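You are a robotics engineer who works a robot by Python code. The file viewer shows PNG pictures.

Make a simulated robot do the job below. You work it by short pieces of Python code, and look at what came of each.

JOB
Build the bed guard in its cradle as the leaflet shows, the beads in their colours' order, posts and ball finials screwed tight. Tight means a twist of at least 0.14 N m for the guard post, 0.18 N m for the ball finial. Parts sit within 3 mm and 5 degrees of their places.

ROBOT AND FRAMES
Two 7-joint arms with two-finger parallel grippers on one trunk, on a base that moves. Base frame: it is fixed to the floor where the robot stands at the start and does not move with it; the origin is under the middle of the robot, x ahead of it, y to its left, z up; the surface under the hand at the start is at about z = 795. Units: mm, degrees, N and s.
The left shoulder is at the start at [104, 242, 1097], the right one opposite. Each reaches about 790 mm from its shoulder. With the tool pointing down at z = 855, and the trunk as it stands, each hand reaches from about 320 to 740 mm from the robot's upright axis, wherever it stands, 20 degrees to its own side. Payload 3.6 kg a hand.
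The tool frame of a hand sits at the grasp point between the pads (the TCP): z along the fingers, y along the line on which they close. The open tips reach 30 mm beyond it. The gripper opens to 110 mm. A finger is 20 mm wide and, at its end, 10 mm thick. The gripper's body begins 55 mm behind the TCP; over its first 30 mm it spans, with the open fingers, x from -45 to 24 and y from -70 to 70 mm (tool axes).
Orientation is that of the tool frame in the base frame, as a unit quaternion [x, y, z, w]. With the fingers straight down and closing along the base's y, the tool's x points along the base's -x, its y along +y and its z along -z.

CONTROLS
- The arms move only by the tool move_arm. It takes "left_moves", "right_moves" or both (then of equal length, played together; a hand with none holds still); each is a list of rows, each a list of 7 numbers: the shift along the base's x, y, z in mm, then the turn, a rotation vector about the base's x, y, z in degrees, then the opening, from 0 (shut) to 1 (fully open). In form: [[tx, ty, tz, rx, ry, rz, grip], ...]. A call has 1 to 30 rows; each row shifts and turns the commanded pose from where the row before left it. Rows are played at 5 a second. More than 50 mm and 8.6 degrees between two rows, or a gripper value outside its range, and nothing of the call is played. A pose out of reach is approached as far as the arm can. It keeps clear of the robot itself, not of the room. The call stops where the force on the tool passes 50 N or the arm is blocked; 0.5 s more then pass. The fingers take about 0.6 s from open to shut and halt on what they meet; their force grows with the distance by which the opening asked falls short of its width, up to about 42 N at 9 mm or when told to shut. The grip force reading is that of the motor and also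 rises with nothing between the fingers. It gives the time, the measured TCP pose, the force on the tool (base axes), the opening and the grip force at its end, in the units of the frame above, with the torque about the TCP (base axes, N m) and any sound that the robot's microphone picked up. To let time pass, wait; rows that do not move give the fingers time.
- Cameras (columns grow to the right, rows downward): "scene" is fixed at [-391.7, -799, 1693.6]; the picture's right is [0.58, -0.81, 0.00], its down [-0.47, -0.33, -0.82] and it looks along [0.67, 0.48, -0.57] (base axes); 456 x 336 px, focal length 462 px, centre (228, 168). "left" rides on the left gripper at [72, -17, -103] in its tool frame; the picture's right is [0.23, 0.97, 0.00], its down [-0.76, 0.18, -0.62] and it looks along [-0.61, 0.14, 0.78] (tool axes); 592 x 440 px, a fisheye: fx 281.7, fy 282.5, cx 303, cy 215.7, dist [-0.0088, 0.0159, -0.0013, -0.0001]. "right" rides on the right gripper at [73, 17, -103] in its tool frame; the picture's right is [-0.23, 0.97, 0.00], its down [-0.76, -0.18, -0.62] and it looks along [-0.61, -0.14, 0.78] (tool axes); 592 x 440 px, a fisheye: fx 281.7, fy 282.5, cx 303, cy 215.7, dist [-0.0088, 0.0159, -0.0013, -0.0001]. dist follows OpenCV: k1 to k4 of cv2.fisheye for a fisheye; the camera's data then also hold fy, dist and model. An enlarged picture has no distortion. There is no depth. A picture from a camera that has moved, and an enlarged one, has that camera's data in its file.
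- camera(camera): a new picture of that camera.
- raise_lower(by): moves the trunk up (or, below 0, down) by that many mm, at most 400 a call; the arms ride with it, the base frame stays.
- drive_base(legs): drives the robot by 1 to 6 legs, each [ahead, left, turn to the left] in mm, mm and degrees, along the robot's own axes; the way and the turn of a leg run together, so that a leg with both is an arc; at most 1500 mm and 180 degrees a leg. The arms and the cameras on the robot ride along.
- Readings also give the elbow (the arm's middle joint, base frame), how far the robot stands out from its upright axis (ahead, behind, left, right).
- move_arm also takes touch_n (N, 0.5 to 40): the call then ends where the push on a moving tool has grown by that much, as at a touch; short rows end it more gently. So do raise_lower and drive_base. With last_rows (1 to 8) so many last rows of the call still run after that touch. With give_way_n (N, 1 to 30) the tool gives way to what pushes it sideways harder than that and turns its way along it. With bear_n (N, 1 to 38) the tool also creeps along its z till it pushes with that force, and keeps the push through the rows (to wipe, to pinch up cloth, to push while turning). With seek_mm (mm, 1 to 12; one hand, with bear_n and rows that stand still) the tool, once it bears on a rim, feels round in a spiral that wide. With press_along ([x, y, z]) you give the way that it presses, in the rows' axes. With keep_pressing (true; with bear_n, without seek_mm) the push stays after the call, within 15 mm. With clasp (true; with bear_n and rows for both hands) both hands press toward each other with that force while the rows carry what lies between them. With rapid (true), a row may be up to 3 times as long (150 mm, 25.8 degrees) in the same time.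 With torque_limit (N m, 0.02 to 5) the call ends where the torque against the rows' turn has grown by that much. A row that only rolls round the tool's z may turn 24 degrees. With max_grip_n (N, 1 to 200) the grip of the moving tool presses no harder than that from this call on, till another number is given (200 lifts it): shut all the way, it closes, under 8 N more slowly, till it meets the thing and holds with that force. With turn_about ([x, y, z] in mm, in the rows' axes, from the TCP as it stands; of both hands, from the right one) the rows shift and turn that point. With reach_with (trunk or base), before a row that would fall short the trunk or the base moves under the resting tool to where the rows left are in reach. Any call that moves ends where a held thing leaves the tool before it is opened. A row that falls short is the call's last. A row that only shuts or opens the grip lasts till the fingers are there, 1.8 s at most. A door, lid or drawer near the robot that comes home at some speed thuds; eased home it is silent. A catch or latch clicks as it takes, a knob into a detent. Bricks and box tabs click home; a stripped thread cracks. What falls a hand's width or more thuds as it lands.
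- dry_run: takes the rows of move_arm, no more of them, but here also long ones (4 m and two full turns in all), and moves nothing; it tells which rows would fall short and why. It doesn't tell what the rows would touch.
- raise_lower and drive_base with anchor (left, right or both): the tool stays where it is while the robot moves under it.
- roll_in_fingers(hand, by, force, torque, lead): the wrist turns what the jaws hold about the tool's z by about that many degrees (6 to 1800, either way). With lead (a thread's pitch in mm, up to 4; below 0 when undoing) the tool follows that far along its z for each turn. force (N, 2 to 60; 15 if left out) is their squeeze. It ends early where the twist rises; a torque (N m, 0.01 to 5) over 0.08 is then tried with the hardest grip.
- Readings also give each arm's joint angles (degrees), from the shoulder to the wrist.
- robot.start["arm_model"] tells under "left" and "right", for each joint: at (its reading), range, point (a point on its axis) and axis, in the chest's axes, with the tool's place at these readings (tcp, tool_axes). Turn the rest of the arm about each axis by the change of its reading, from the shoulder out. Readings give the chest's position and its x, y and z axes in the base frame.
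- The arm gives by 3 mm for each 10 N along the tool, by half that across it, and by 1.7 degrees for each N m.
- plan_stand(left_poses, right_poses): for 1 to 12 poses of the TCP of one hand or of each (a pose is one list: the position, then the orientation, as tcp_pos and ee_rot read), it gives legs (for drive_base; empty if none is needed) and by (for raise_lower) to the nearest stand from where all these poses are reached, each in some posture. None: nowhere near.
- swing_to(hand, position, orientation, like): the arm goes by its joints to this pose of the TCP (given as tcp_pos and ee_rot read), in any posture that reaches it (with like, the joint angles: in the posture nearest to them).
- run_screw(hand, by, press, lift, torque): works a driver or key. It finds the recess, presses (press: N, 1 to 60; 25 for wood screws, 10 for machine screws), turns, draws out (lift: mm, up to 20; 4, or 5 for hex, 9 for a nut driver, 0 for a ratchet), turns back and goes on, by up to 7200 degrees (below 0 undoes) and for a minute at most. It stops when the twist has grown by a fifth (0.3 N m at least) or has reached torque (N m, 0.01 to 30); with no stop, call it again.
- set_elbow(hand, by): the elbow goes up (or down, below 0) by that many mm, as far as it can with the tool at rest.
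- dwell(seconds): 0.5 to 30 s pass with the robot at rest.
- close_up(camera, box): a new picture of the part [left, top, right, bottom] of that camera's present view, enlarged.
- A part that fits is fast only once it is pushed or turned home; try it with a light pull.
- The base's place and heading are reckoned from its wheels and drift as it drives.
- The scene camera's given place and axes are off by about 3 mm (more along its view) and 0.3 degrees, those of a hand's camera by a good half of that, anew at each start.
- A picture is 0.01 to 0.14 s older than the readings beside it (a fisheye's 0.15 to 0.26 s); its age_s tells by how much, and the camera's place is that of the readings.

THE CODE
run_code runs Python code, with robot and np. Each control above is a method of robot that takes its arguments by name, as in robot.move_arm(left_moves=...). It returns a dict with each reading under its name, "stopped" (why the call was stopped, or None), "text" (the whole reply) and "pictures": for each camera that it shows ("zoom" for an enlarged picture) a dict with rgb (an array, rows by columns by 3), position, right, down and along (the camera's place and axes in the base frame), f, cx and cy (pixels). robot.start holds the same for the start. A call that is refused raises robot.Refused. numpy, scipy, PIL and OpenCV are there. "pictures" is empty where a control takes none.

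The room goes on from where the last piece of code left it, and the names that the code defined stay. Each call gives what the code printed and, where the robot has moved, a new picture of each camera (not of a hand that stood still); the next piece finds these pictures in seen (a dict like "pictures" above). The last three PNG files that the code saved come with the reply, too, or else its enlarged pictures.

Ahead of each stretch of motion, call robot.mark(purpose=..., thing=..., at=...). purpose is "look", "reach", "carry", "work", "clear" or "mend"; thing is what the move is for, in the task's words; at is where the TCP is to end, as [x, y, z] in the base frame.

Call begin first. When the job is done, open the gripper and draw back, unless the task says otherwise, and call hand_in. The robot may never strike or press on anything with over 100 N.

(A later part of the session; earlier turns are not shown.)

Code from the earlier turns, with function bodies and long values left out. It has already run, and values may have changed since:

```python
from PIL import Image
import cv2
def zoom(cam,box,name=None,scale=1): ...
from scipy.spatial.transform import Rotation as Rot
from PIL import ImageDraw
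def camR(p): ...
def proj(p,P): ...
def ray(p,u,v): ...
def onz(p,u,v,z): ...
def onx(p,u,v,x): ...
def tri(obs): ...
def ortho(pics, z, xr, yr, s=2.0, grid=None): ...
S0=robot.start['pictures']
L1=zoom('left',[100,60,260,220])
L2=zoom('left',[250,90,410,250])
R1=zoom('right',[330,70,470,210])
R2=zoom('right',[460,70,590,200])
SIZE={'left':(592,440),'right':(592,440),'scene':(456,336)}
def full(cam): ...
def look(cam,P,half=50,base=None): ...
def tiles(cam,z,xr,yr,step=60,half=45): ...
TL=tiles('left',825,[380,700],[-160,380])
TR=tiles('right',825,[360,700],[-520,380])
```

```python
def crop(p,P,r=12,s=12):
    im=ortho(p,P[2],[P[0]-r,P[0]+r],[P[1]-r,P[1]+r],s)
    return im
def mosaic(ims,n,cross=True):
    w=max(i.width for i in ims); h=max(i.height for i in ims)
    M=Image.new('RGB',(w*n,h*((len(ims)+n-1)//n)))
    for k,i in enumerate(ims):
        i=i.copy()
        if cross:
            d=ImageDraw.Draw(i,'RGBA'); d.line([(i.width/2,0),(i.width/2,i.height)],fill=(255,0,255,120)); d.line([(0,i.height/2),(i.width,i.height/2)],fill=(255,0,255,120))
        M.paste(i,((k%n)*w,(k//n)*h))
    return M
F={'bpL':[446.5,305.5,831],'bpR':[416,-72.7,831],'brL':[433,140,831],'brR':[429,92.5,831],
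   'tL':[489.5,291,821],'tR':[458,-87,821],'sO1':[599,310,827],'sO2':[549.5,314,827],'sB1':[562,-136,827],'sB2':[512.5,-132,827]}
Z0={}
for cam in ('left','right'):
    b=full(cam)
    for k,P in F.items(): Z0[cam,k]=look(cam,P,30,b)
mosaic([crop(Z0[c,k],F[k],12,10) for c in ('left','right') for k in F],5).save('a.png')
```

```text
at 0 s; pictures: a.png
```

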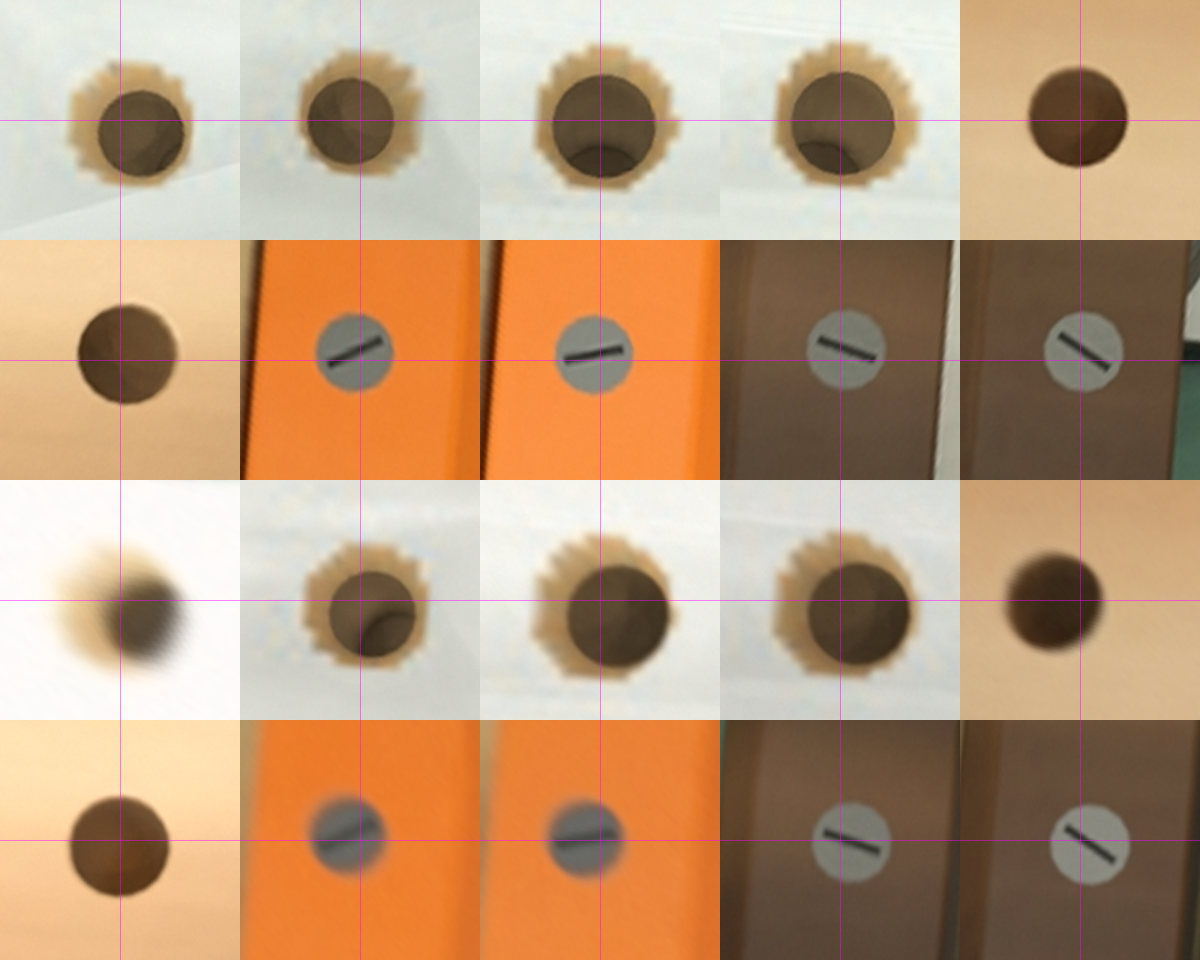

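```python
from scipy.optimize import least_squares
from scipy.ndimage import map_coordinates, gaussian_filter
def fitcircle(p,P,r0,dr=1.5,sign=0,s=12,it=3,ang=None,dbg=None):
    # circle in the level plane z=P[2]; sign=+1: brighter outside
    P=np.array(P,float); R=r0+dr+4
    im0=ortho(p,P[2],[P[0]-R,P[0]+R],[P[1]-R,P[1]+R],s)
    im=gaussian_filter(np.asarray(im0).astype(float),(1.2,1.2,0))
    c=np.array([0.,0.]); r=r0
    th=np.radians(np.arange(0,360,4.) if ang is None else ang)
    for k in range(it):
        w=dr if k==0 else min(dr,0.7)
        rs=np.arange(r-w,r+w,0.04)
        X=c[0]+np.cos(th)[:,None]*rs; Y=c[1]+np.sin(th)[:,None]*rs
        v=np.stack([map_coordinates(im[...,j],[(R-X)*s-.5,(R-Y)*s-.5],order=1,mode='nearest') for j in range(3)],-1)
        g=np.gradient(v,axis=1); g=np.linalg.norm(g,axis=-1) if sign==0 else sign*g.sum(-1)
        g=gaussian_filter(g,(0,2)); i=g.argmax(1); pts=np.stack([X[np.arange(len(th)),i],Y[np.arange(len(th)),i]],1)
        o=least_squares(lambda q:np.hypot(pts[:,0]-q[0],pts[:,1]-q[1])-q[2],[c[0],c[1],r],loss='cauchy',f_scale=0.08)
        c=o.x[:2]; r=o.x[2]
    if dbg is not None:
        d=ImageDraw.Draw(im0); d.ellipse([(R-c[1]-r)*s,(R-c[0]-r)*s,(R-c[1]+r)*s,(R-c[0]+r)*s],outline=(255,0,255)); dbg.append(im0)
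    return P+[c[0],c[1],0],r,np.median(np.abs(o.fun))
def tri3(obs):
    A=np.zeros((3,3)); b=np.zeros(3); ds=[]
    for p,Q in obs:
        d=np.asarray(Q)-p['position']; d=d/np.linalg.norm(d); ds.append(d); M=np.eye(3)-np.outer(d,d); A+=M; b+=M@p['position']
    X=np.linalg.solve(A,b)
    return X,np.round([np.linalg.norm(np.cross(X-p['position'],d)) for (p,Q),d in zip(obs,ds)],2)
OBS=[]  # (cam, pic, feature, point on ray)
rad={'bpL':4.3,'bpR':4.3,'brL':5.2,'brR':5.2,'tL':5,'tR':5,'sO1':4,'sO2':4,'sB1':4,'sB2':4}
dbg=[]
np.set_printoptions(precision=2,suppress=True,linewidth=150)
for k,P in F.items():
    ob=[]
    for cam in ('left','right'):
        P1=np.array(P,float)
        if k[0]=='b':
            P1=onz(Z0[cam,k],*proj(Z0[cam,k],P1),829)
            P1[:2]+= {'left':{'bpL':(-1,-2),'bpR':(0,1),'brL':(-.5,-.3),'brR':(-.3,-.2)},'right':{'bpL':(-2,-2.5),'bpR':(-1.4,-1.2),'brL':(-1.6,-1.8),'brR':(-1.4,-1.8)}}[cam][k]
        if k=='tL' and cam=='right': P1[1]+=2.6
        Q,r,e=fitcircle(Z0[cam,k],P1,rad[k],1.5,0 if k[0]=='s' else 1,dbg=dbg); ob.append((Z0[cam,k],Q,r,e))
        OBS.append((cam,Z0[cam,k],k,Q))
    X,res=tri3([o[:2] for o in ob]); print(k,X,res,[(round(o[2],2),round(o[3],2)) for o in ob])
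mosaic(dbg,5,False).save('a.png')
SC=full('scene')
zs=zoom('scene',[140,80,216,136],'b.png',2.5)
zs2=zoom('scene',[105,120,181,176],'c.png',2.5)
```

```text
bpL [444.83 303.37 830.97] [0.28 0.28] [(np.float64(4.33), np.float64(0.02)), (np.float64(4.0), np.float64(0.23))]
bpR [416.05 -73.29 828.24] [0.6 0.6] [(np.float64(4.34), np.float64(0.02)), (np.float64(4.35), np.float64(0.02))]
brL [432.39 139.6  829.44] [0.48 0.48] [(np.float64(5.18), np.float64(0.02)), (np.float64(5.15), np.float64(0.02))]
brR [428.75  91.97 829.17] [0.49 0.49] [(np.float64(5.18), np.float64(0.02)), (np.float64(5.16), np.float64(0.02))]
tL [487.99 289.99 824.  ] [0.27 0.27] [(np.float64(4.95), np.float64(0.02)), (np.float64(4.8), np.float64(0.07))]
tR [457.6  -87.07 821.84] [0.57 0.57] [(np.float64(4.95), np.float64(0.02)), (np.float64(4.97), np.float64(0.02))]
sO1 [598.77 310.05 827.96] [0.14 0.14] [(np.float64(3.88), np.float64(0.02)), (np.float64(3.76), np.float64(0.05))]
sO2 [548.97 313.98 828.2 ] [0.2 0.2] [(np.float64(3.9), np.float64(0.02)), (np.float64(3.79), np.float64(0.04))]
sB1 [ 563.11 -137.15  825.99] [0.51 0.51] [(np.float64(3.93), np.float64(0.02)), (np.float64(3.94), np.float64(0.02))]
sB2 [ 513.29 -132.97  825.92] [0.54 0.54] [(np.float64(3.94), np.float64(0.02)), (np.float64(3.95), np.float64(0.02))]
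at 0 s; pictures: a.png, b.png, c.png
```

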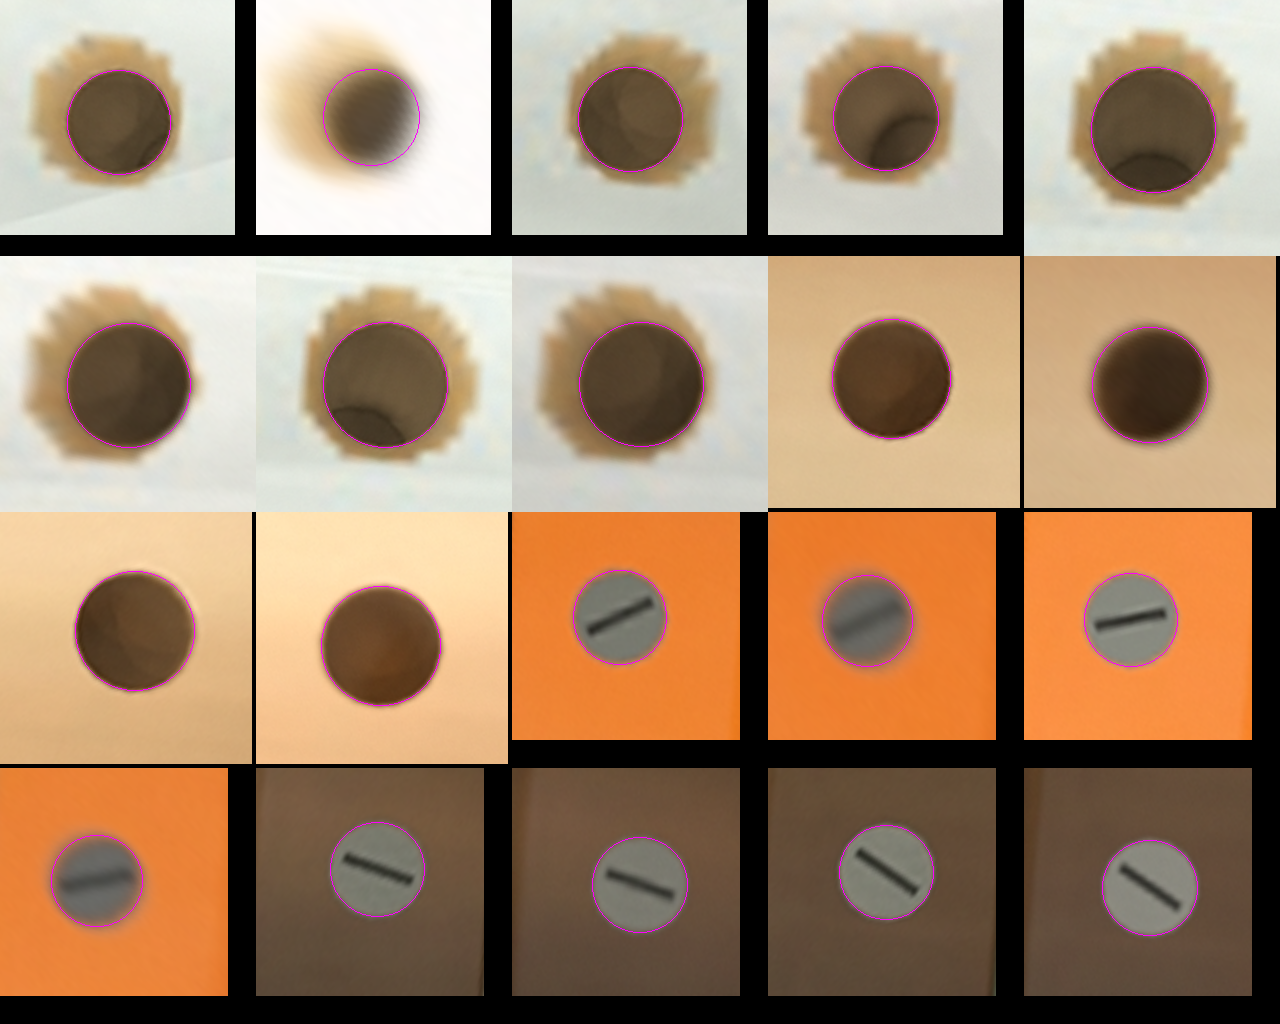

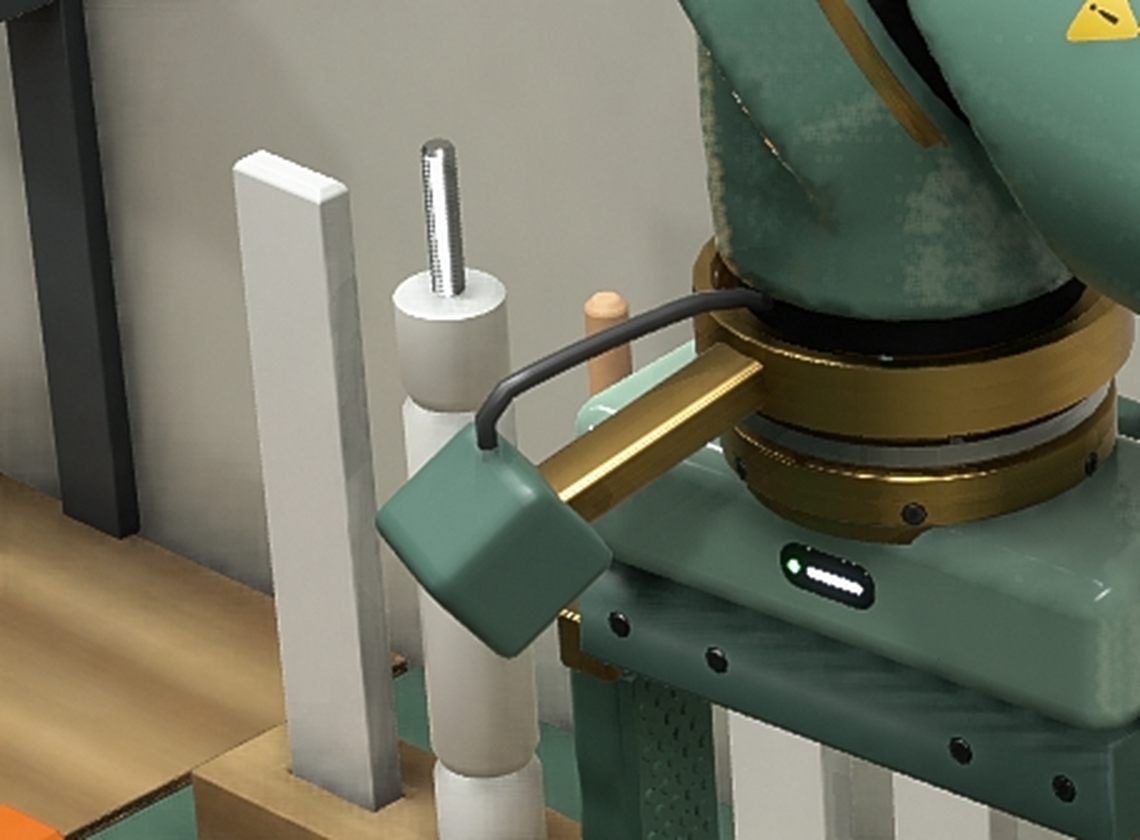

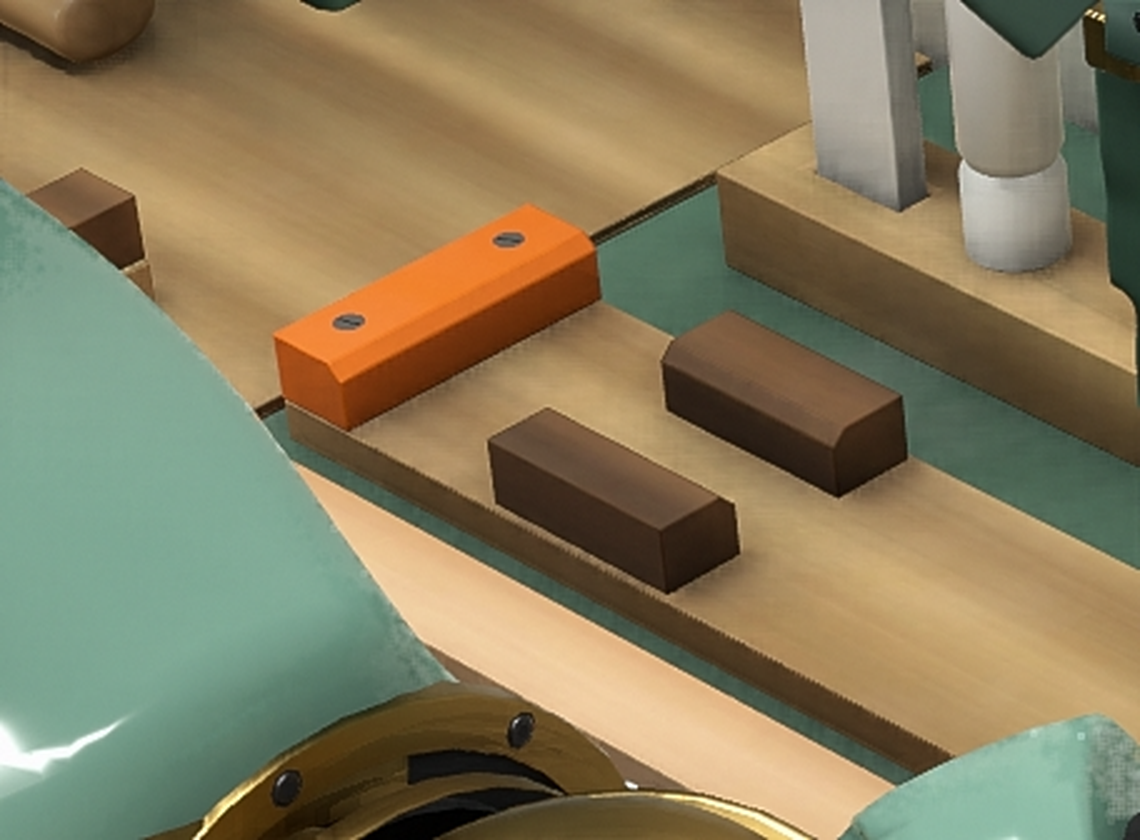

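```python
def onplane(p,u,v,P0,n):
    d=ray(p,u,v); return p['position']+d*((np.asarray(P0)-p['position'])@n)/(d@n)
YAW=-4.56
U=np.array([np.sin(np.radians(-YAW)),np.cos(np.radians(-YAW)),0]); V=np.array([U[1],-U[0],0]); Zv=np.array([0,0,1.])
C=np.array([556.03,88.48,0])
def W(u,v,z): return C+u*U+v*V+z*Zv
def toW(P): P=np.asarray(P)-C; return np.array([P@U,P@V,P[2]])
def planeview(pics,O,ea,eb,ar,br,s=4,grid=10):
    # columns along ea (ar[0]->ar[1]), rows from br[1] (top) to br[0]
    if isinstance(pics,dict): pics=[pics]
    Wd=int(abs(ar[1]-ar[0])*s); H=int((br[1]-br[0])*s); sg=np.sign(ar[1]-ar[0])
    A,B=np.meshgrid(ar[0]+sg*(np.arange(Wd)+.5)/s, br[1]-(np.arange(H)+.5)/s)
    P=np.asarray(O)+A[...,None]*ea+B[...,None]*eb; out=np.zeros((H,Wd,3),np.uint8)
    for p in pics:
        uv=(proj(p,P)-0.5).astype(np.float32); h,w=p['rgb'].shape[:2]
        ok=(uv[...,0]>=0)&(uv[...,0]<=w-1)&(uv[...,1]>=0)&(uv[...,1]<=h-1)
        if p.get('model')!='fisheye': ok&=((P-p['position'])@p['along']>0)
        im=cv2.remap(np.ascontiguousarray(p['rgb']),uv[...,0],uv[...,1],cv2.INTER_CUBIC); out[ok]=im[ok]
    im=Image.fromarray(out)
    if grid:
        d=ImageDraw.Draw(im,'RGBA')
        for b in np.arange(np.ceil(br[0]/grid)*grid,br[1],grid):
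            d.line([(0,(br[1]-b)*s),(Wd,(br[1]-b)*s)],fill=(255,0,255,60)); d.text((2,(br[1]-b)*s),'%d'%b,fill=(0,0,255,255))
        for a in np.arange(np.ceil(min(ar)/grid)*grid,max(ar),grid):
            d.line([((a-ar[0])*sg*s,0),((a-ar[0])*sg*s,H)],fill=(255,0,255,60)); d.text(((a-ar[0])*sg*s+2,2),'%d'%a,fill=(0,0,255,255))
    return im
def ptiles(cam,pts,half=40):
    p=full(cam); out=[p]; done=[]
    for P in pts:
        uv=proj(p,P); w,h=SIZE[cam]
        if not(-40<uv[0]<w+40 and -40<uv[1]<h+40): continue
        if any(np.abs(uv-d).max()<half*0.5 for d in done): continue
        done.append(uv); out.append(look(cam,P,half,p))
    return out
planeview(TL,W(0,0,826),U,V,[250,-250],[-60,140],2.6,20).save('a.png')
pts=[W(u,105,z) for u in np.arange(-220,221,20) for z in np.arange(810,1050,20)]
TS=ptiles('scene',pts,38); TR2=ptiles('right',pts,35)
planeview(TS,W(0,105,0),U,Zv,[250,-250],[790,1060],2.6,20).save('b.png')
planeview(TR2,W(0,105,0),U,Zv,[250,-250],[790,1060],2.6,20).save('c.png')
```

```text
at 0 s; pictures: a.png, b.png, c.png
```

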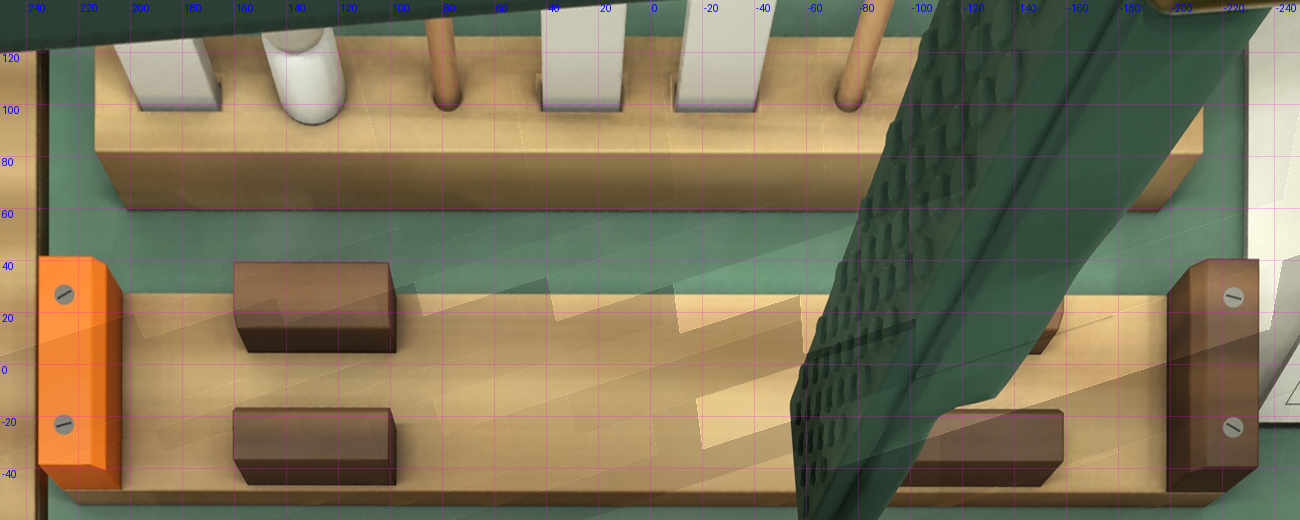

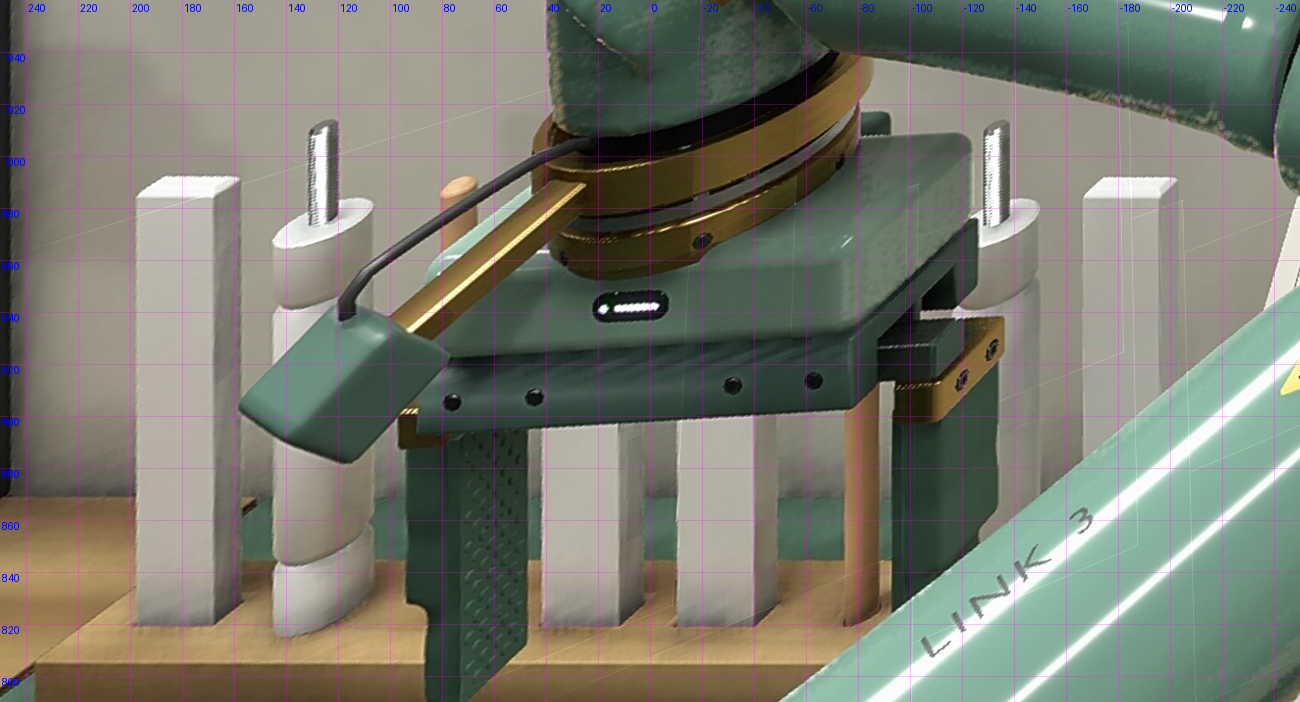

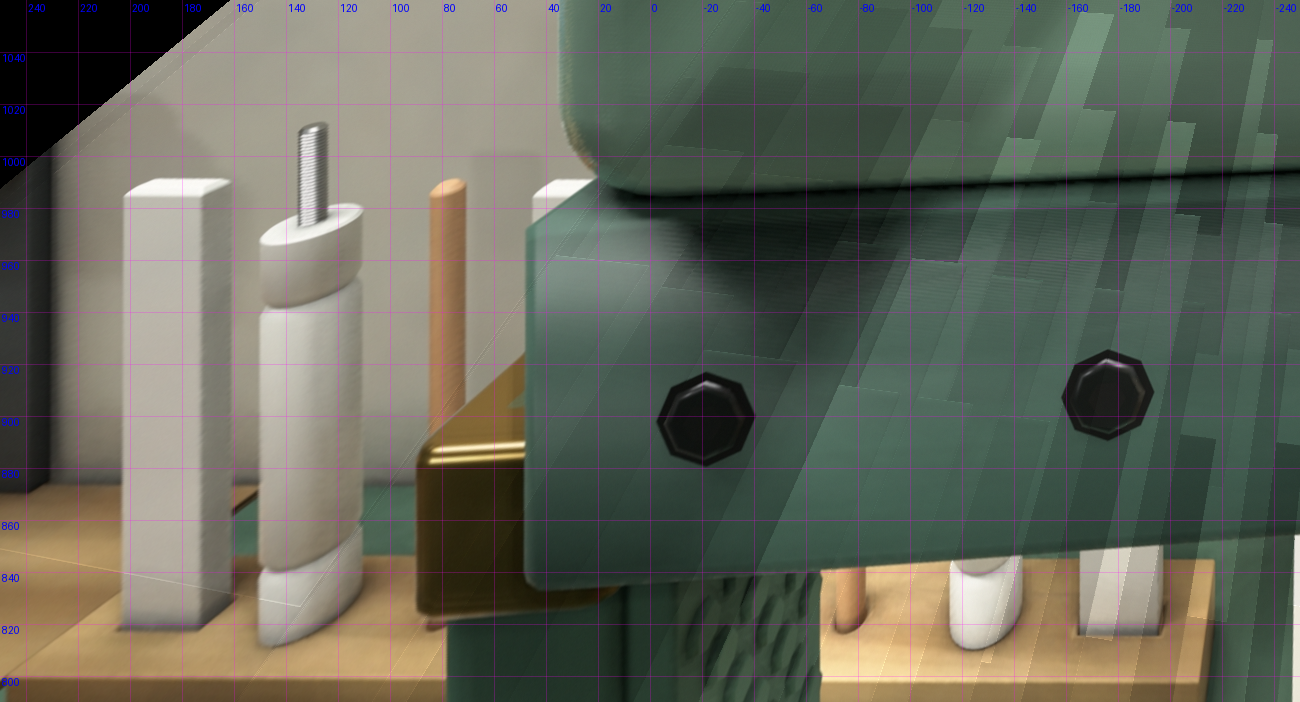

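```python
from scipy.spatial.transform import Slerp
R0=Rot.from_quat([0,1,0,0])
def Ry(psi): return Rot.from_euler('z',psi,degrees=True)*R0
ST={'last':robot.start,'grip':{'left':1.0,'right':1.0}}
def pose(h,r=None):
    r=r or ST['last']; return np.array(r[h+'_tcp_pos'],float),Rot.from_quat(r[h+'_ee_rot'])
def yawof(R):
    m=R.as_matrix(); return np.degrees(np.arctan2(-m[0,1],m[1,1]))
def dense(h,wps,blend=30,start=None):
    # wps: (pos, rot or None, opening mm or None); returns a finely sampled, corner-rounded path
    p0,r0=start or pose(h); g0=ST['grip'][h]*110
    Ps=[p0];Rs=[r0];Gs=[g0]
    for w in wps:
        w=list(w)+[None]*(3-len(w))
        Ps.append(np.array(w[0],float)); Rs.append(w[1] if w[1] is not None else Rs[-1]); Gs.append(w[2] if w[2] is not None else Gs[-1])
    n=len(Ps); Ps=np.array(Ps); L=np.linalg.norm(np.diff(Ps,axis=0),axis=1)
    ts=np.linspace(0,n-1,400*(n-1)+1)
    P=np.stack([np.interp(ts,np.arange(n),Ps[:,j]) for j in range(3)],1)
    bl=np.broadcast_to(blend,(max(n-2,0),))
    for k in range(1,n-1):
        b=min(bl[k-1],L[k-1]*0.5,L[k]*0.5)
        if b<0.5: continue
        ta=k-b/L[k-1]; tb=k+b/L[k]
        A=Ps[k]+(Ps[k-1]-Ps[k])*b/L[k-1]; B=Ps[k]+(Ps[k+1]-Ps[k])*b/L[k]
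        m=(ts>ta)&(ts<tb); s=np.where(ts[m]<k,0.5*(ts[m]-ta)/(k-ta),0.5+0.5*(ts[m]-k)/(tb-k))[:,None]
        P[m]=(1-s)**2*A+2*s*(1-s)*Ps[k]+s**2*B
    R=Slerp(np.arange(n),Rot.concatenate(Rs))(ts); G=np.interp(ts,np.arange(n),Gs)
    return P,R,G
def cost(D,v,w):
    P,R,G=D
    d=np.maximum(np.linalg.norm(np.diff(P,axis=0),axis=1)/v,np.degrees((R[1:]*R[:-1].inv()).magnitude())/w)
    d=np.maximum(d,np.abs(np.diff(G))/35)+1e-7
    return np.concatenate([[0],np.cumsum(d)])
def nrows(T): return int(np.ceil(T+(2 if T>2 else 1)))
def sample(D,v=42,w=8.0,n=None):
    P,R,G=D; c=cost(D,v,w); T=c[-1]; n=n or nrows(T)
    k=np.arange(n)+0.5; sp=np.minimum(1,np.minimum(k/2.0,(n-k)/2.0)); s=np.concatenate([[0],np.cumsum(sp)]); s=s/s[-1]*T
    idx=np.clip(np.searchsorted(c,s),0,len(c)-1); idx[0]=0; idx[-1]=len(c)-1
    rows=[]
    for a,b in zip(idx[:-1],idx[1:]):
        rows.append([*map(float,P[b]-P[a]),*map(float,np.degrees((R[b]*R[a].inv()).as_rotvec())),float(np.clip(G[b]/110,0,1))])
    return rows
def show(r,hs=('left','right')):
    if r.get('stopped'): print('STOPPED:',r['stopped'])
    for h in hs:
        if h+'_tcp_pos' not in r: continue
        p,R=pose(h,r); z=R.as_matrix()[:,2]
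        print(h,'t=%.1f'%r['time_s'],'pos',p,'uvz',toW(p),'yaw %.2f'%yawof(R),'tilt(u,v)',np.degrees([z@U,z@V]),'w',r[h+'_gripper_width'],'gf',r[h+'_finger_force'],'F',r[h+'_ft_force'],'T',r[h+'_torque'],'J',r[h+'_joint angles'])
    ex={k:v for k,v in r.items() if not(k.startswith('left_') or k.startswith('right_') or k in('stopped','text','time_s','pictures','trunk travel left (down, up)','robot x, y, heading','stands out','chest position','chest axes'))}
    if ex: print('  ',ex)
def keep(r):
    ST['last']={**ST['last'],**r}; return r
def play(left=None,right=None,quiet=False,**kw):
    a={}
    if left is not None: a['left_moves']=left
    if right is not None: a['right_moves']=right
    r=keep(robot.move_arm(**a,**kw))
    for h,m in(('left',left),('right',right)):
        if m is not None: ST['grip'][h]=m[-1][6]
    if not quiet: show(r,[h for h,m in(('left',left),('right',right)) if m is not None])
    return r
def plan(left=None,right=None,v=42,w=8.0,blend=30):
    D={h:dense(h,x,blend[h] if isinstance(blend,dict) else blend) for h,x in(('left',left),('right',right)) if x is not None}
    n=max(nrows(cost(d,v,w)[-1]) for d in D.values())
    return {h:sample(d,v,w,n) for h,d in D.items()}
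def go(left=None,right=None,v=42,w=8.0,blend=30,**kw):
    m=plan(left,right,v,w,blend); n=len(next(iter(m.values())))
    for i in range(0,n,30):
        r=play(**{h:x[i:i+30] for h,x in m.items()},**kw)
        if r['stopped']: break
    return r
def dry(h,wps):
    p,R=pose(h); rows=[]
    for P,Q in wps:
        rows.append([*map(float,np.array(P)-p),*map(float,np.degrees((Q*R.inv()).as_rotvec())),0.5]); p,R=np.array(P),Q
    r=robot.dry_run(**{h+'_moves':rows}); print(h,r['text']); return r
ALONG=Ry(YAW); ACR=Ry(YAW-90); ACRp=Ry(YAW+90)
r=dry('left',[([430,115,843],ACR),(W(0,0,850),ACR),(W(0,0,1040),ACR),(W(182,104,1040),ACR),(W(182,104,985),ACR),(W(-182,104,1040),ACR),(W(-135,0,1000),ACR)])
print(r.keys())
r=dry('left',[(W(130,104,1040),ALONG),(W(130,104,970),ALONG),(W(190,0,1040),ALONG),(W(-190,0,1040),ALONG),(W(-130,104,970),ALONG)])
r=dry('right',[(W(-130,104,1060),ALONG),(W(-130,104,970),ALONG),(W(-190,0,1040),ALONG),(W(190,0,1050),ALONG)])
r=dry('right',[([385,-290,900],ACR),([365,-500,840],ACR),([425,-500,840],ACR),(W(24,0,1040),ACR),(W(24,0,950),ACR),(W(-182,104,1000),ACR)])
r=dry('right',[([385,-290,900],ACRp),([365,-500,840],ACRp),([425,-500,840],ACRp),(W(24,0,1040),ACRp),(W(24,0,950),ACRp),(W(-182,104,1000),ACRp)])
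```

```text
left left hand would fall short: row 6, 7 (row 6: the arm is stretched; short by 123.0 mm and 0.0 degrees; another posture of the arm reaches the last pose; with reach_with the robot looks for a place from which the rows are in reach)
dict_keys(['stopped', 'text', 'left hand would fall short', 'pictures'])
left left hand would fall short: row 5 (row 5: joint 2 at its end (1 is at the shoulder); short by 41.0 mm and 0.0 degrees; the last pose is in reach with the trunk moved by -100.0 mm; with reach_with the robot looks for a place from which the rows are in reach)
right right hand would fall short: row 1, 2, 4 (row 1: joint 7 at its end (1 is at the shoulder); short by 25.0 mm and 0.0 degrees; no clear posture reaches the last pose from here; it does with the base 141.0 mm ahead and 141.0 to the left and the trunk moved by 150.0; with reach_with the robot looks for a place from which the rows are in reach)
right every row is in reach
right right hand would fall short: row 1, 2, 3, 4, 5, 6 (row 1: joint 7 at its end (1 is at the shoulder); short by 127.0 mm and 51.0 degrees; another posture of the arm reaches the last pose; with reach_with the robot looks for a place from which the rows are in reach)
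at 0 s; pictures: scene
```

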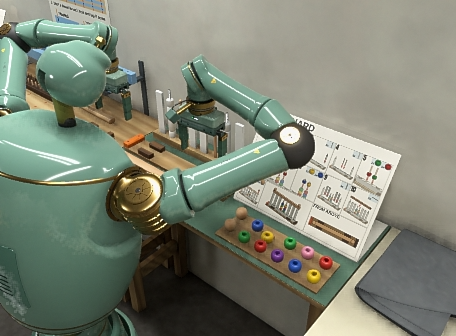

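```python
Rrail=Ry(-4.37-90)
robot.mark(purpose='reach',thing='bottom rail',at=[430.5,115.5,843])
r=go(left=[([430.5,115.5,930],Rrail,40),([430.5,115.5,884],Rrail,34)],blend=20)
```

```text
left t=3.7 pos [430.5 114.7 885.6] uvz [  16.16 -127.22  885.6 ] yaw -94.62 tilt(u,v) [-0.01 -0.16] w 34.0 gf 0.0 F [0.1, 0.3, 0.3] T [0.0, 0.02, -0.01] J [88.3, 34.5, -77.2, 120.0, 124.4, -123.9, 31.8]
   {"left joints allow a turn about the tool's z of": [230.0, -180.0]}
at 4 s; pictures: scene, left
```

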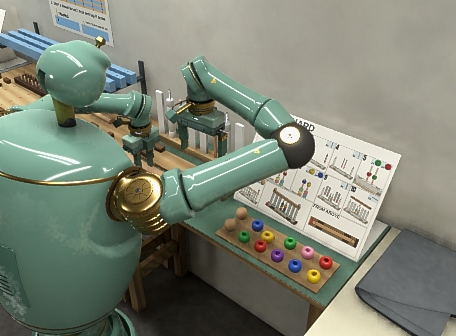

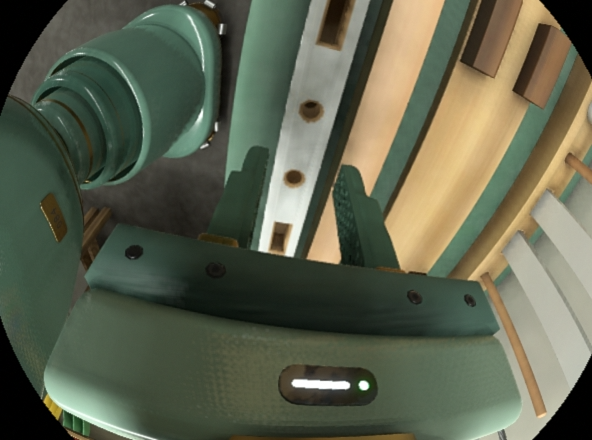

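```python
b=full('left'); dbg=[]
for k,P in (('brL',[432.4,139.6,829]),('brR',[428.75,92,829])):
    z=look('left',P,45,b); Q,r_,e=fitcircle(z,P,5.2,2.0,1,dbg=dbg); print(k,Q,r_,e); OBS.append(('left',z,k,Q))
mosaic(dbg,2,False).save('a.png')
T=ptiles('left',[[x,y,830] for x in range(390,520,20) for y in range(40,220,20)],45)
ortho(T,831,[390,520],[20,220],6,10).save('b.png')
z=zoom('left',[200,120,420,300],'c.png',2)
```

```text
brL [431.74 139.44 829.  ] 6.433537887313058 0.18462580413535346
brR [428.55  93.81 829.  ] 5.115868489494071 0.02030824922401031
at 4 s; pictures: a.png, b.png, c.png
```

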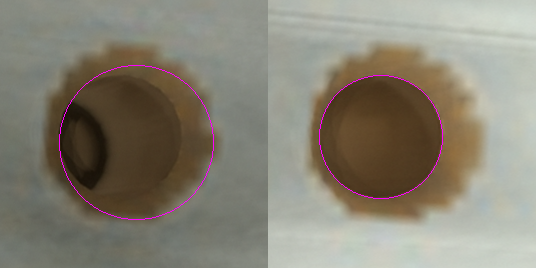

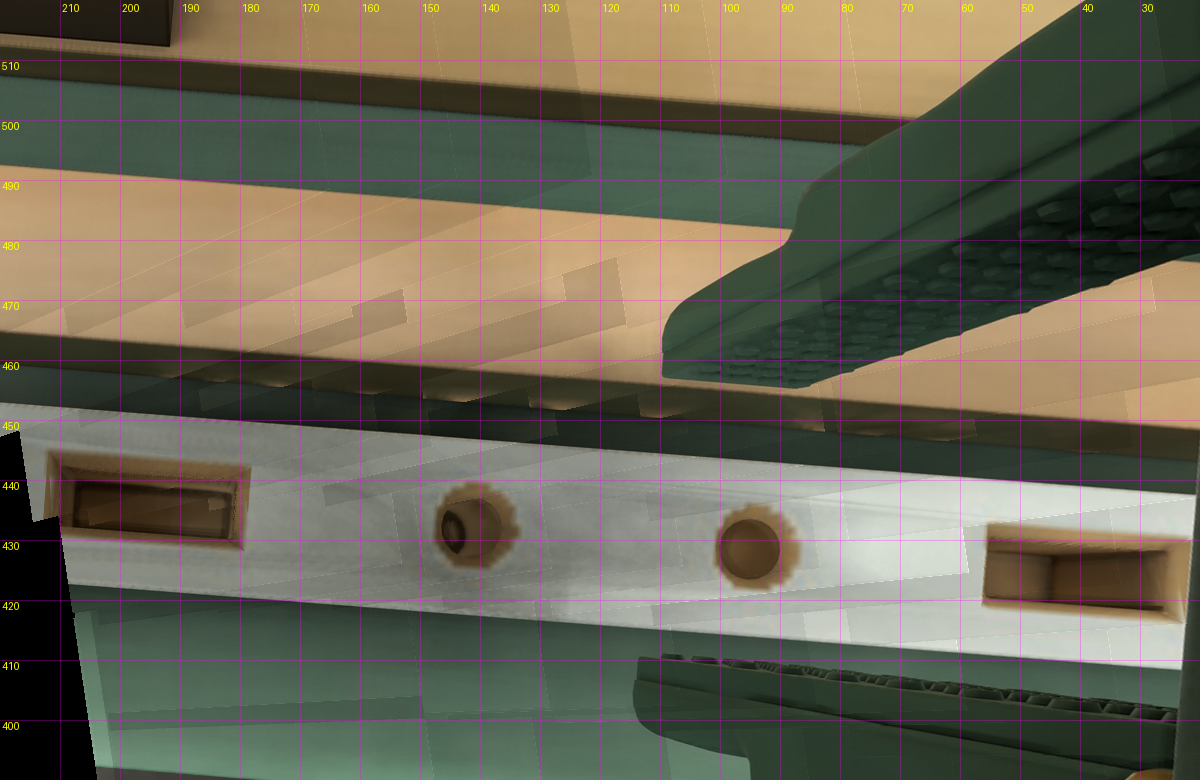

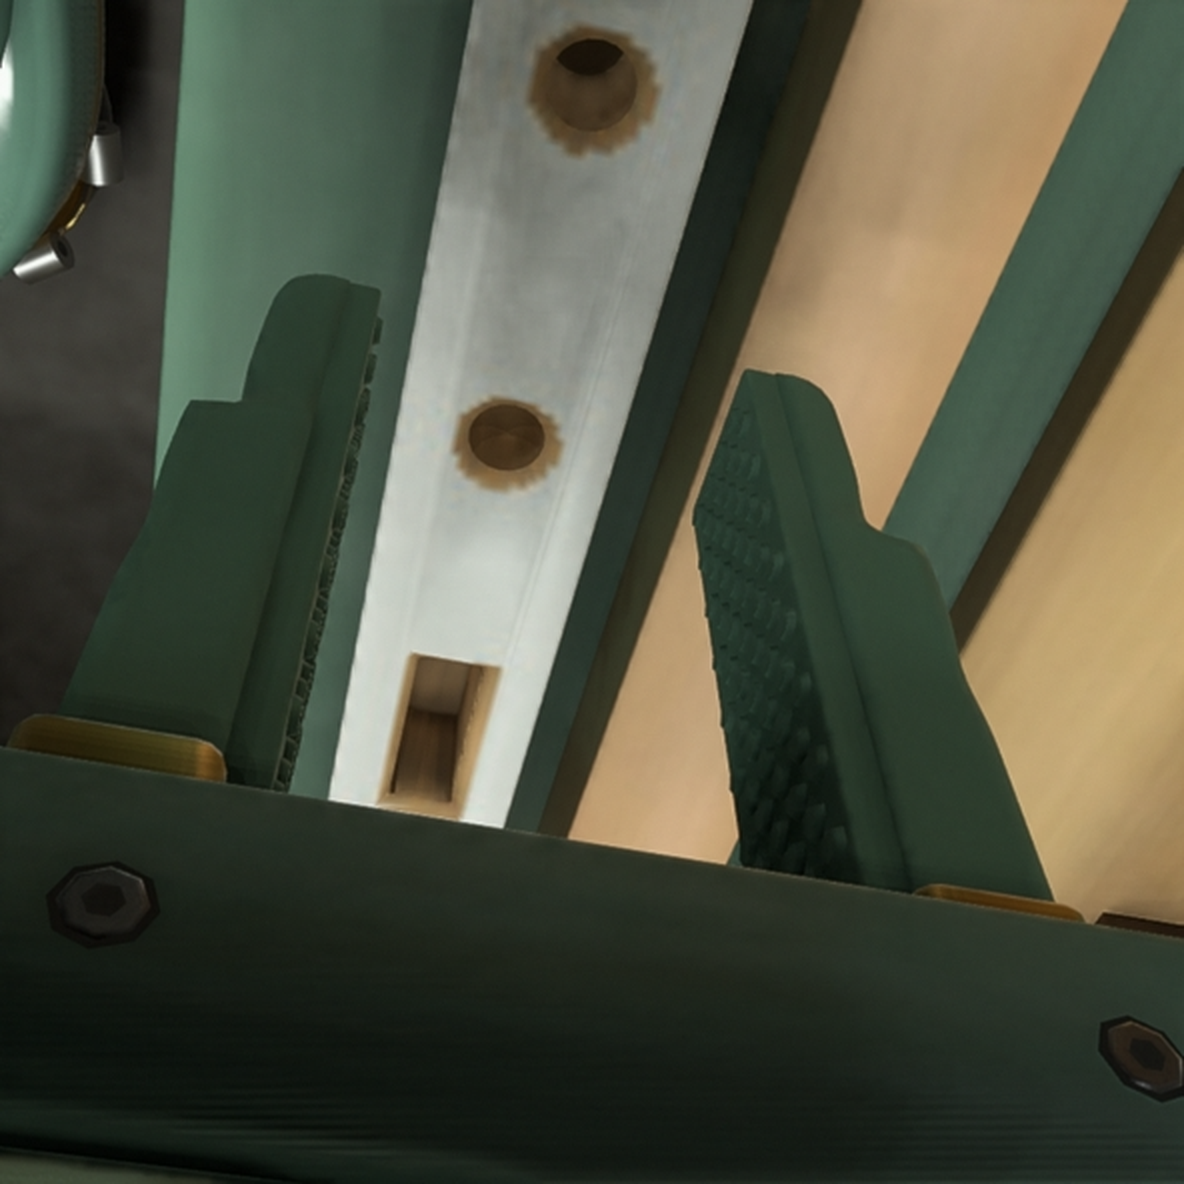

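```python
OBS=[o for o in OBS if not (o[1] is not None and o[2]=='brL' and abs(o[1]['position'][2]-990)<30)]
dbg=[]
z=look('left',[432.4,139.6,829],45,b); Q,r_,e=fitcircle(z,[432.2,141.8,829],5.15,0.6,0,dbg=dbg,ang=np.arange(150,390,4.)); print(Q,r_,e); OBS.append(('left',z,'brL',Q))
dbg[0].save('a.png')
def toolview(h,pics,x=10,yr=(-45,45),zr=(-45,40),s=12,grid=5):
    p,R=pose(h); M=R.as_matrix()
    return planeview(pics,p+M[:,0]*x,M[:,1],M[:,2],yr,zr,s,grid)
def tooltiles(h,x=10,ys=range(-30,31,15),zs=range(-40,41,15),half=45):
    p,R=pose(h); return ptiles(h,[p+R.apply([x,y,z]) for y in ys for z in zs],half)
TT=tooltiles('left'); toolview('left',TT).save('b.png')
```

```text
[432.23 140.75 829.  ] 5.095698980738575 0.02938854315644246
at 4 s; pictures: a.png, b.png
```

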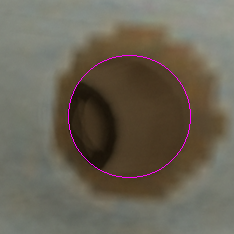

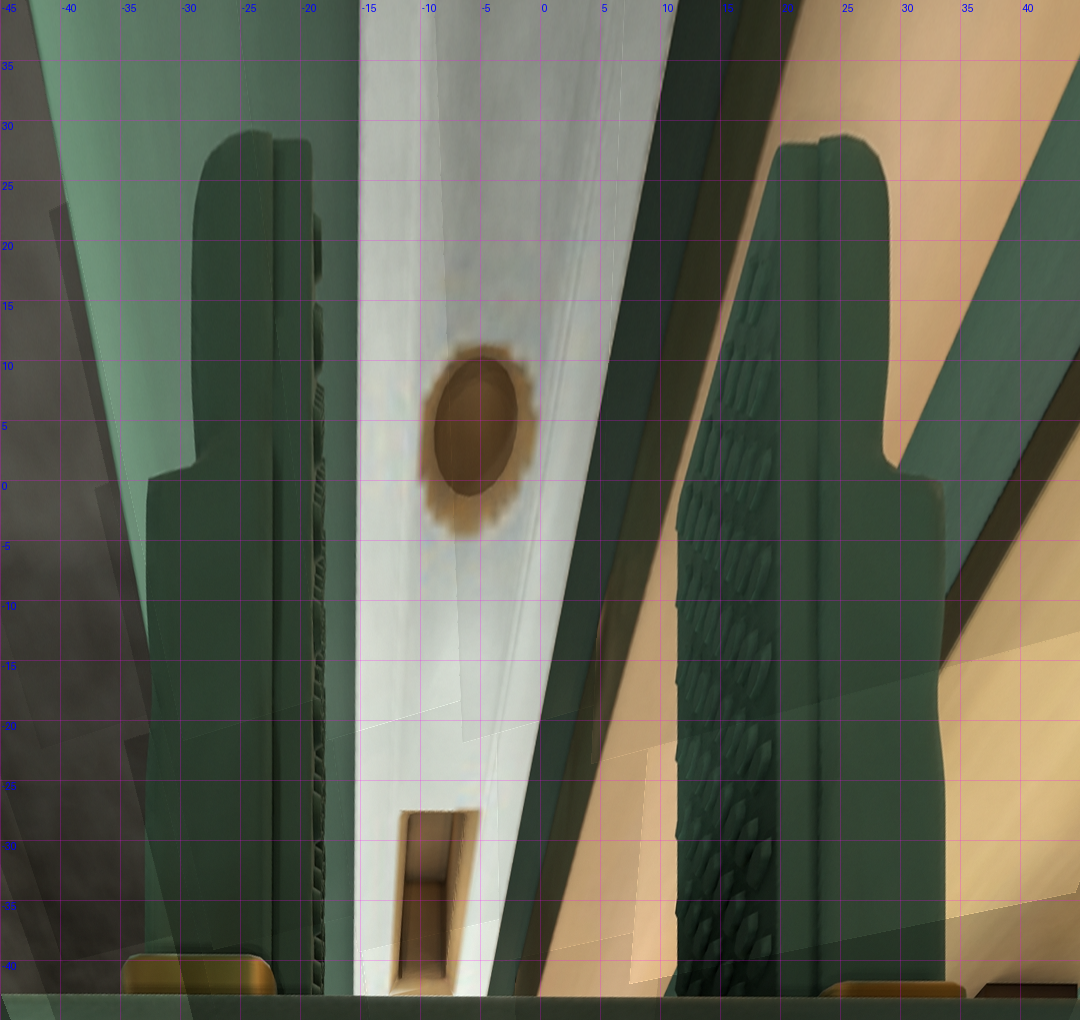

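```python
# add scene observations of the orange block's screws, and bead holes from right + scene
dbg=[]
for k in ('sO1','sO2'):
    P=np.array(F[k],float); Q,r_,e=fitcircle(zs2,P,3.9,3.0,0,dbg=dbg); print(k,Q,r_,e); OBS.append(('scene',zs2,k,Q))
CAL={c:np.zeros(6) for c in('left','right','scene')}
def fix(cam,p,cal=None):
    c=CAL[cam] if cal is None else cal; R=camR(p); Rn=Rot.from_rotvec(np.radians(c[3:])).as_matrix()@R
    q=dict(p); q['position']=p['position']+c[:3]@R; q['right'],q['down'],q['along']=Rn; q['raw']=p; q['cam']=cam; return q
def ob_dir(o):
    cam,p,k,Q=o[:4]; d=camR(p)@(np.asarray(Q)-p['position']); d/=np.linalg.norm(d); p0=p.get('raw',p)
    return cam,np.array(p0['position'],float),camR(p0),d,k,(o[4] if len(o)>4 else 0.1)
LEVEL=[('bpL','bpR','brL','brR'),('tL','tR'),('sO1','sO2','sB1','sB2')]
FP={k:np.array(v,float) for k,v in F.items()}
EXTRA=[]
def ba(verbose=True,sp=0.25,sr=0.04):
    O=[ob_dir(o) for o in OBS]; keys=sorted({o[4] for o in O}); cams=['left','right','scene']
    poses=[]; pid=[]
    for o in O:
        j=[i for i,(c,p) in enumerate(poses) if c==o[0] and np.linalg.norm(p-o[1])<0.05]
        if not j: poses.append((o[0],o[1])); j=[len(poses)-1]
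        pid.append(j[0])
    nk=len(keys); x0=np.concatenate([CAL[c] for c in cams]+[FP[k] for k in keys]+[np.zeros(6*len(poses))])
    ci=np.array([cams.index(o[0]) for o in O]); ki=np.array([keys.index(o[4]) for o in O]); pid=np.array(pid)
    Pp=np.array([o[1] for o in O]); Rr=np.array([o[2] for o in O]); Dd=np.array([o[3] for o in O]); Sg=np.array([o[5] for o in O])
    def rays(x):
        c=x[:18].reshape(3,6)[ci]+x[18+3*nk:].reshape(-1,6)[pid]; X=x[18:18+3*nk].reshape(-1,3)
        pos=Pp+np.einsum('ni,nij->nj',c[:,:3],Rr); Rn=Rot.from_rotvec(np.radians(c[:,3:])).as_matrix()@Rr
        d=np.einsum('ni,nij->nj',Dd,Rn); return np.cross(X[ki]-pos,d),X
    def f(x):
        e,X=rays(x); out=[(e/Sg[:,None]).ravel()]
        out.append(x[:18]/np.array([1.5,1.5,2,.15,.15,.15]*2+[2.5,2.5,4,.25,.25,.25]))
        out.append((x[18+3*nk:].reshape(-1,6)/np.array([sp]*3+[sr]*3)).ravel())
        for g in LEVEL:
            z=np.array([X[keys.index(k),2] for k in g if k in keys])
            if len(z)>1: out.append((z-z.mean())/0.1)
        out.append((X-np.array([FP[k] for k in keys])).ravel()/100)
        for g in EXTRA: out.append(np.atleast_1d(g(dict(zip(cams,x[:18].reshape(3,6))),dict(zip(keys,X)))))
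        return np.concatenate(out)
    o=least_squares(f,x0,loss='soft_l1',f_scale=2.0); x=o.x; e,X=rays(x)
    sd=np.sqrt(np.diag(np.linalg.inv(o.jac.T@o.jac)))
    for i,c in enumerate(cams):
        CAL[c]=x[6*i:6*i+6]
        if verbose: print(c,CAL[c],'+-',sd[6*i:6*i+6])
    for i,k in enumerate(keys):
        FP[k]=X[i]
        if verbose is True or (verbose and any(k.startswith(q) for q in verbose)): print(k,X[i],'uvz',toW(X[i]),'+-',sd[18+3*i:21+3*i],'res',np.linalg.norm(e[ki==i],axis=1))
    return poses,x[18+3*nk:].reshape(-1,6)
OBS=[o if not(o[0]=='right' and o[2] in('bpL','tL','sO1','sO2')) else o+(1.0 if o[2]=='bpL' else 0.25,) for o in OBS]
pp=ba(); print(pp[1])
mosaic(dbg,2,False).save('a.png')
```

```text
sO1 [599.83 307.03 827.  ] 3.72567832452376 0.10362053223458068
sO2 [550.07 311.11 827.  ] 3.804907964449854 0.06934125174370798
left [ 0.61  0.18 -0.67 -0.07 -0.04 -0.04] +- [0.63 0.92 1.15 0.11 0.11 0.1 ]
right [-0.48 -0.14  0.91  0.06  0.03  0.05] +- [0.99 1.04 1.16 0.11 0.1  0.09]
scene [-0.41  0.19 -1.74  0.01  0.07 -0.01] +- [2.39 2.36 3.72 0.1  0.09 0.18]
bpL [446.19 306.51 826.2 ] uvz [ 208.61 -126.83  826.2 ] +- [0.55 0.66 1.67] res [0.   0.26]
bpR [416.4  -73.99 826.19] uvz [-173.06 -126.27  826.19] +- [0.55 0.8  1.67] res [0.01 0.01]
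brL [433.17 140.32 826.22] uvz [  41.91 -126.59  826.22] +- [0.42 0.4  1.68] res [0.02 0.02 0.04]
brR [429.42  92.3  826.19] uvz [  -6.26 -126.51  826.19] +- [0.42 0.44 1.66] res [0.04 0.01 0.04]
sB1 [ 564.   -137.99  824.14] uvz [-225.12   25.95  824.14] +- [0.89 1.04 1.76] res [0.01 0.01]
sB2 [ 513.96 -133.82  824.13] uvz [-224.94  -24.26  824.13] +- [0.77 1.   1.76] res [0.01 0.01]
sO1 [601.24 312.73 824.13] uvz [227.13  27.24 824.13] +- [0.8  0.88 1.77] res [0.03 0.08 0.04]
sO2 [551.22 316.84 824.13] uvz [227.25 -22.95 824.13] +- [0.71 0.83 1.76] res [0.03 0.06 0.04]
tL [489.61 292.65 819.79] uvz [198.24 -82.44 819.79] +- [0.58 0.69 1.72] res [0.01 0.05]
tR [458.13 -87.81 819.79] uvz [-183.51  -83.58  819.79] +- [0.62 0.85 1.72] res [0. 0.]
[[ 0.01 -0.03  0.04 -0.01 -0.   -0.  ]
 [-0.01 -0.    0.01  0.    0.    0.  ]
 [ 0.01  0.03 -0.05  0.   -0.    0.  ]
 [-0.    0.   -0.01  0.    0.   -0.  ]]
at 4 s; pictures: a.png
```

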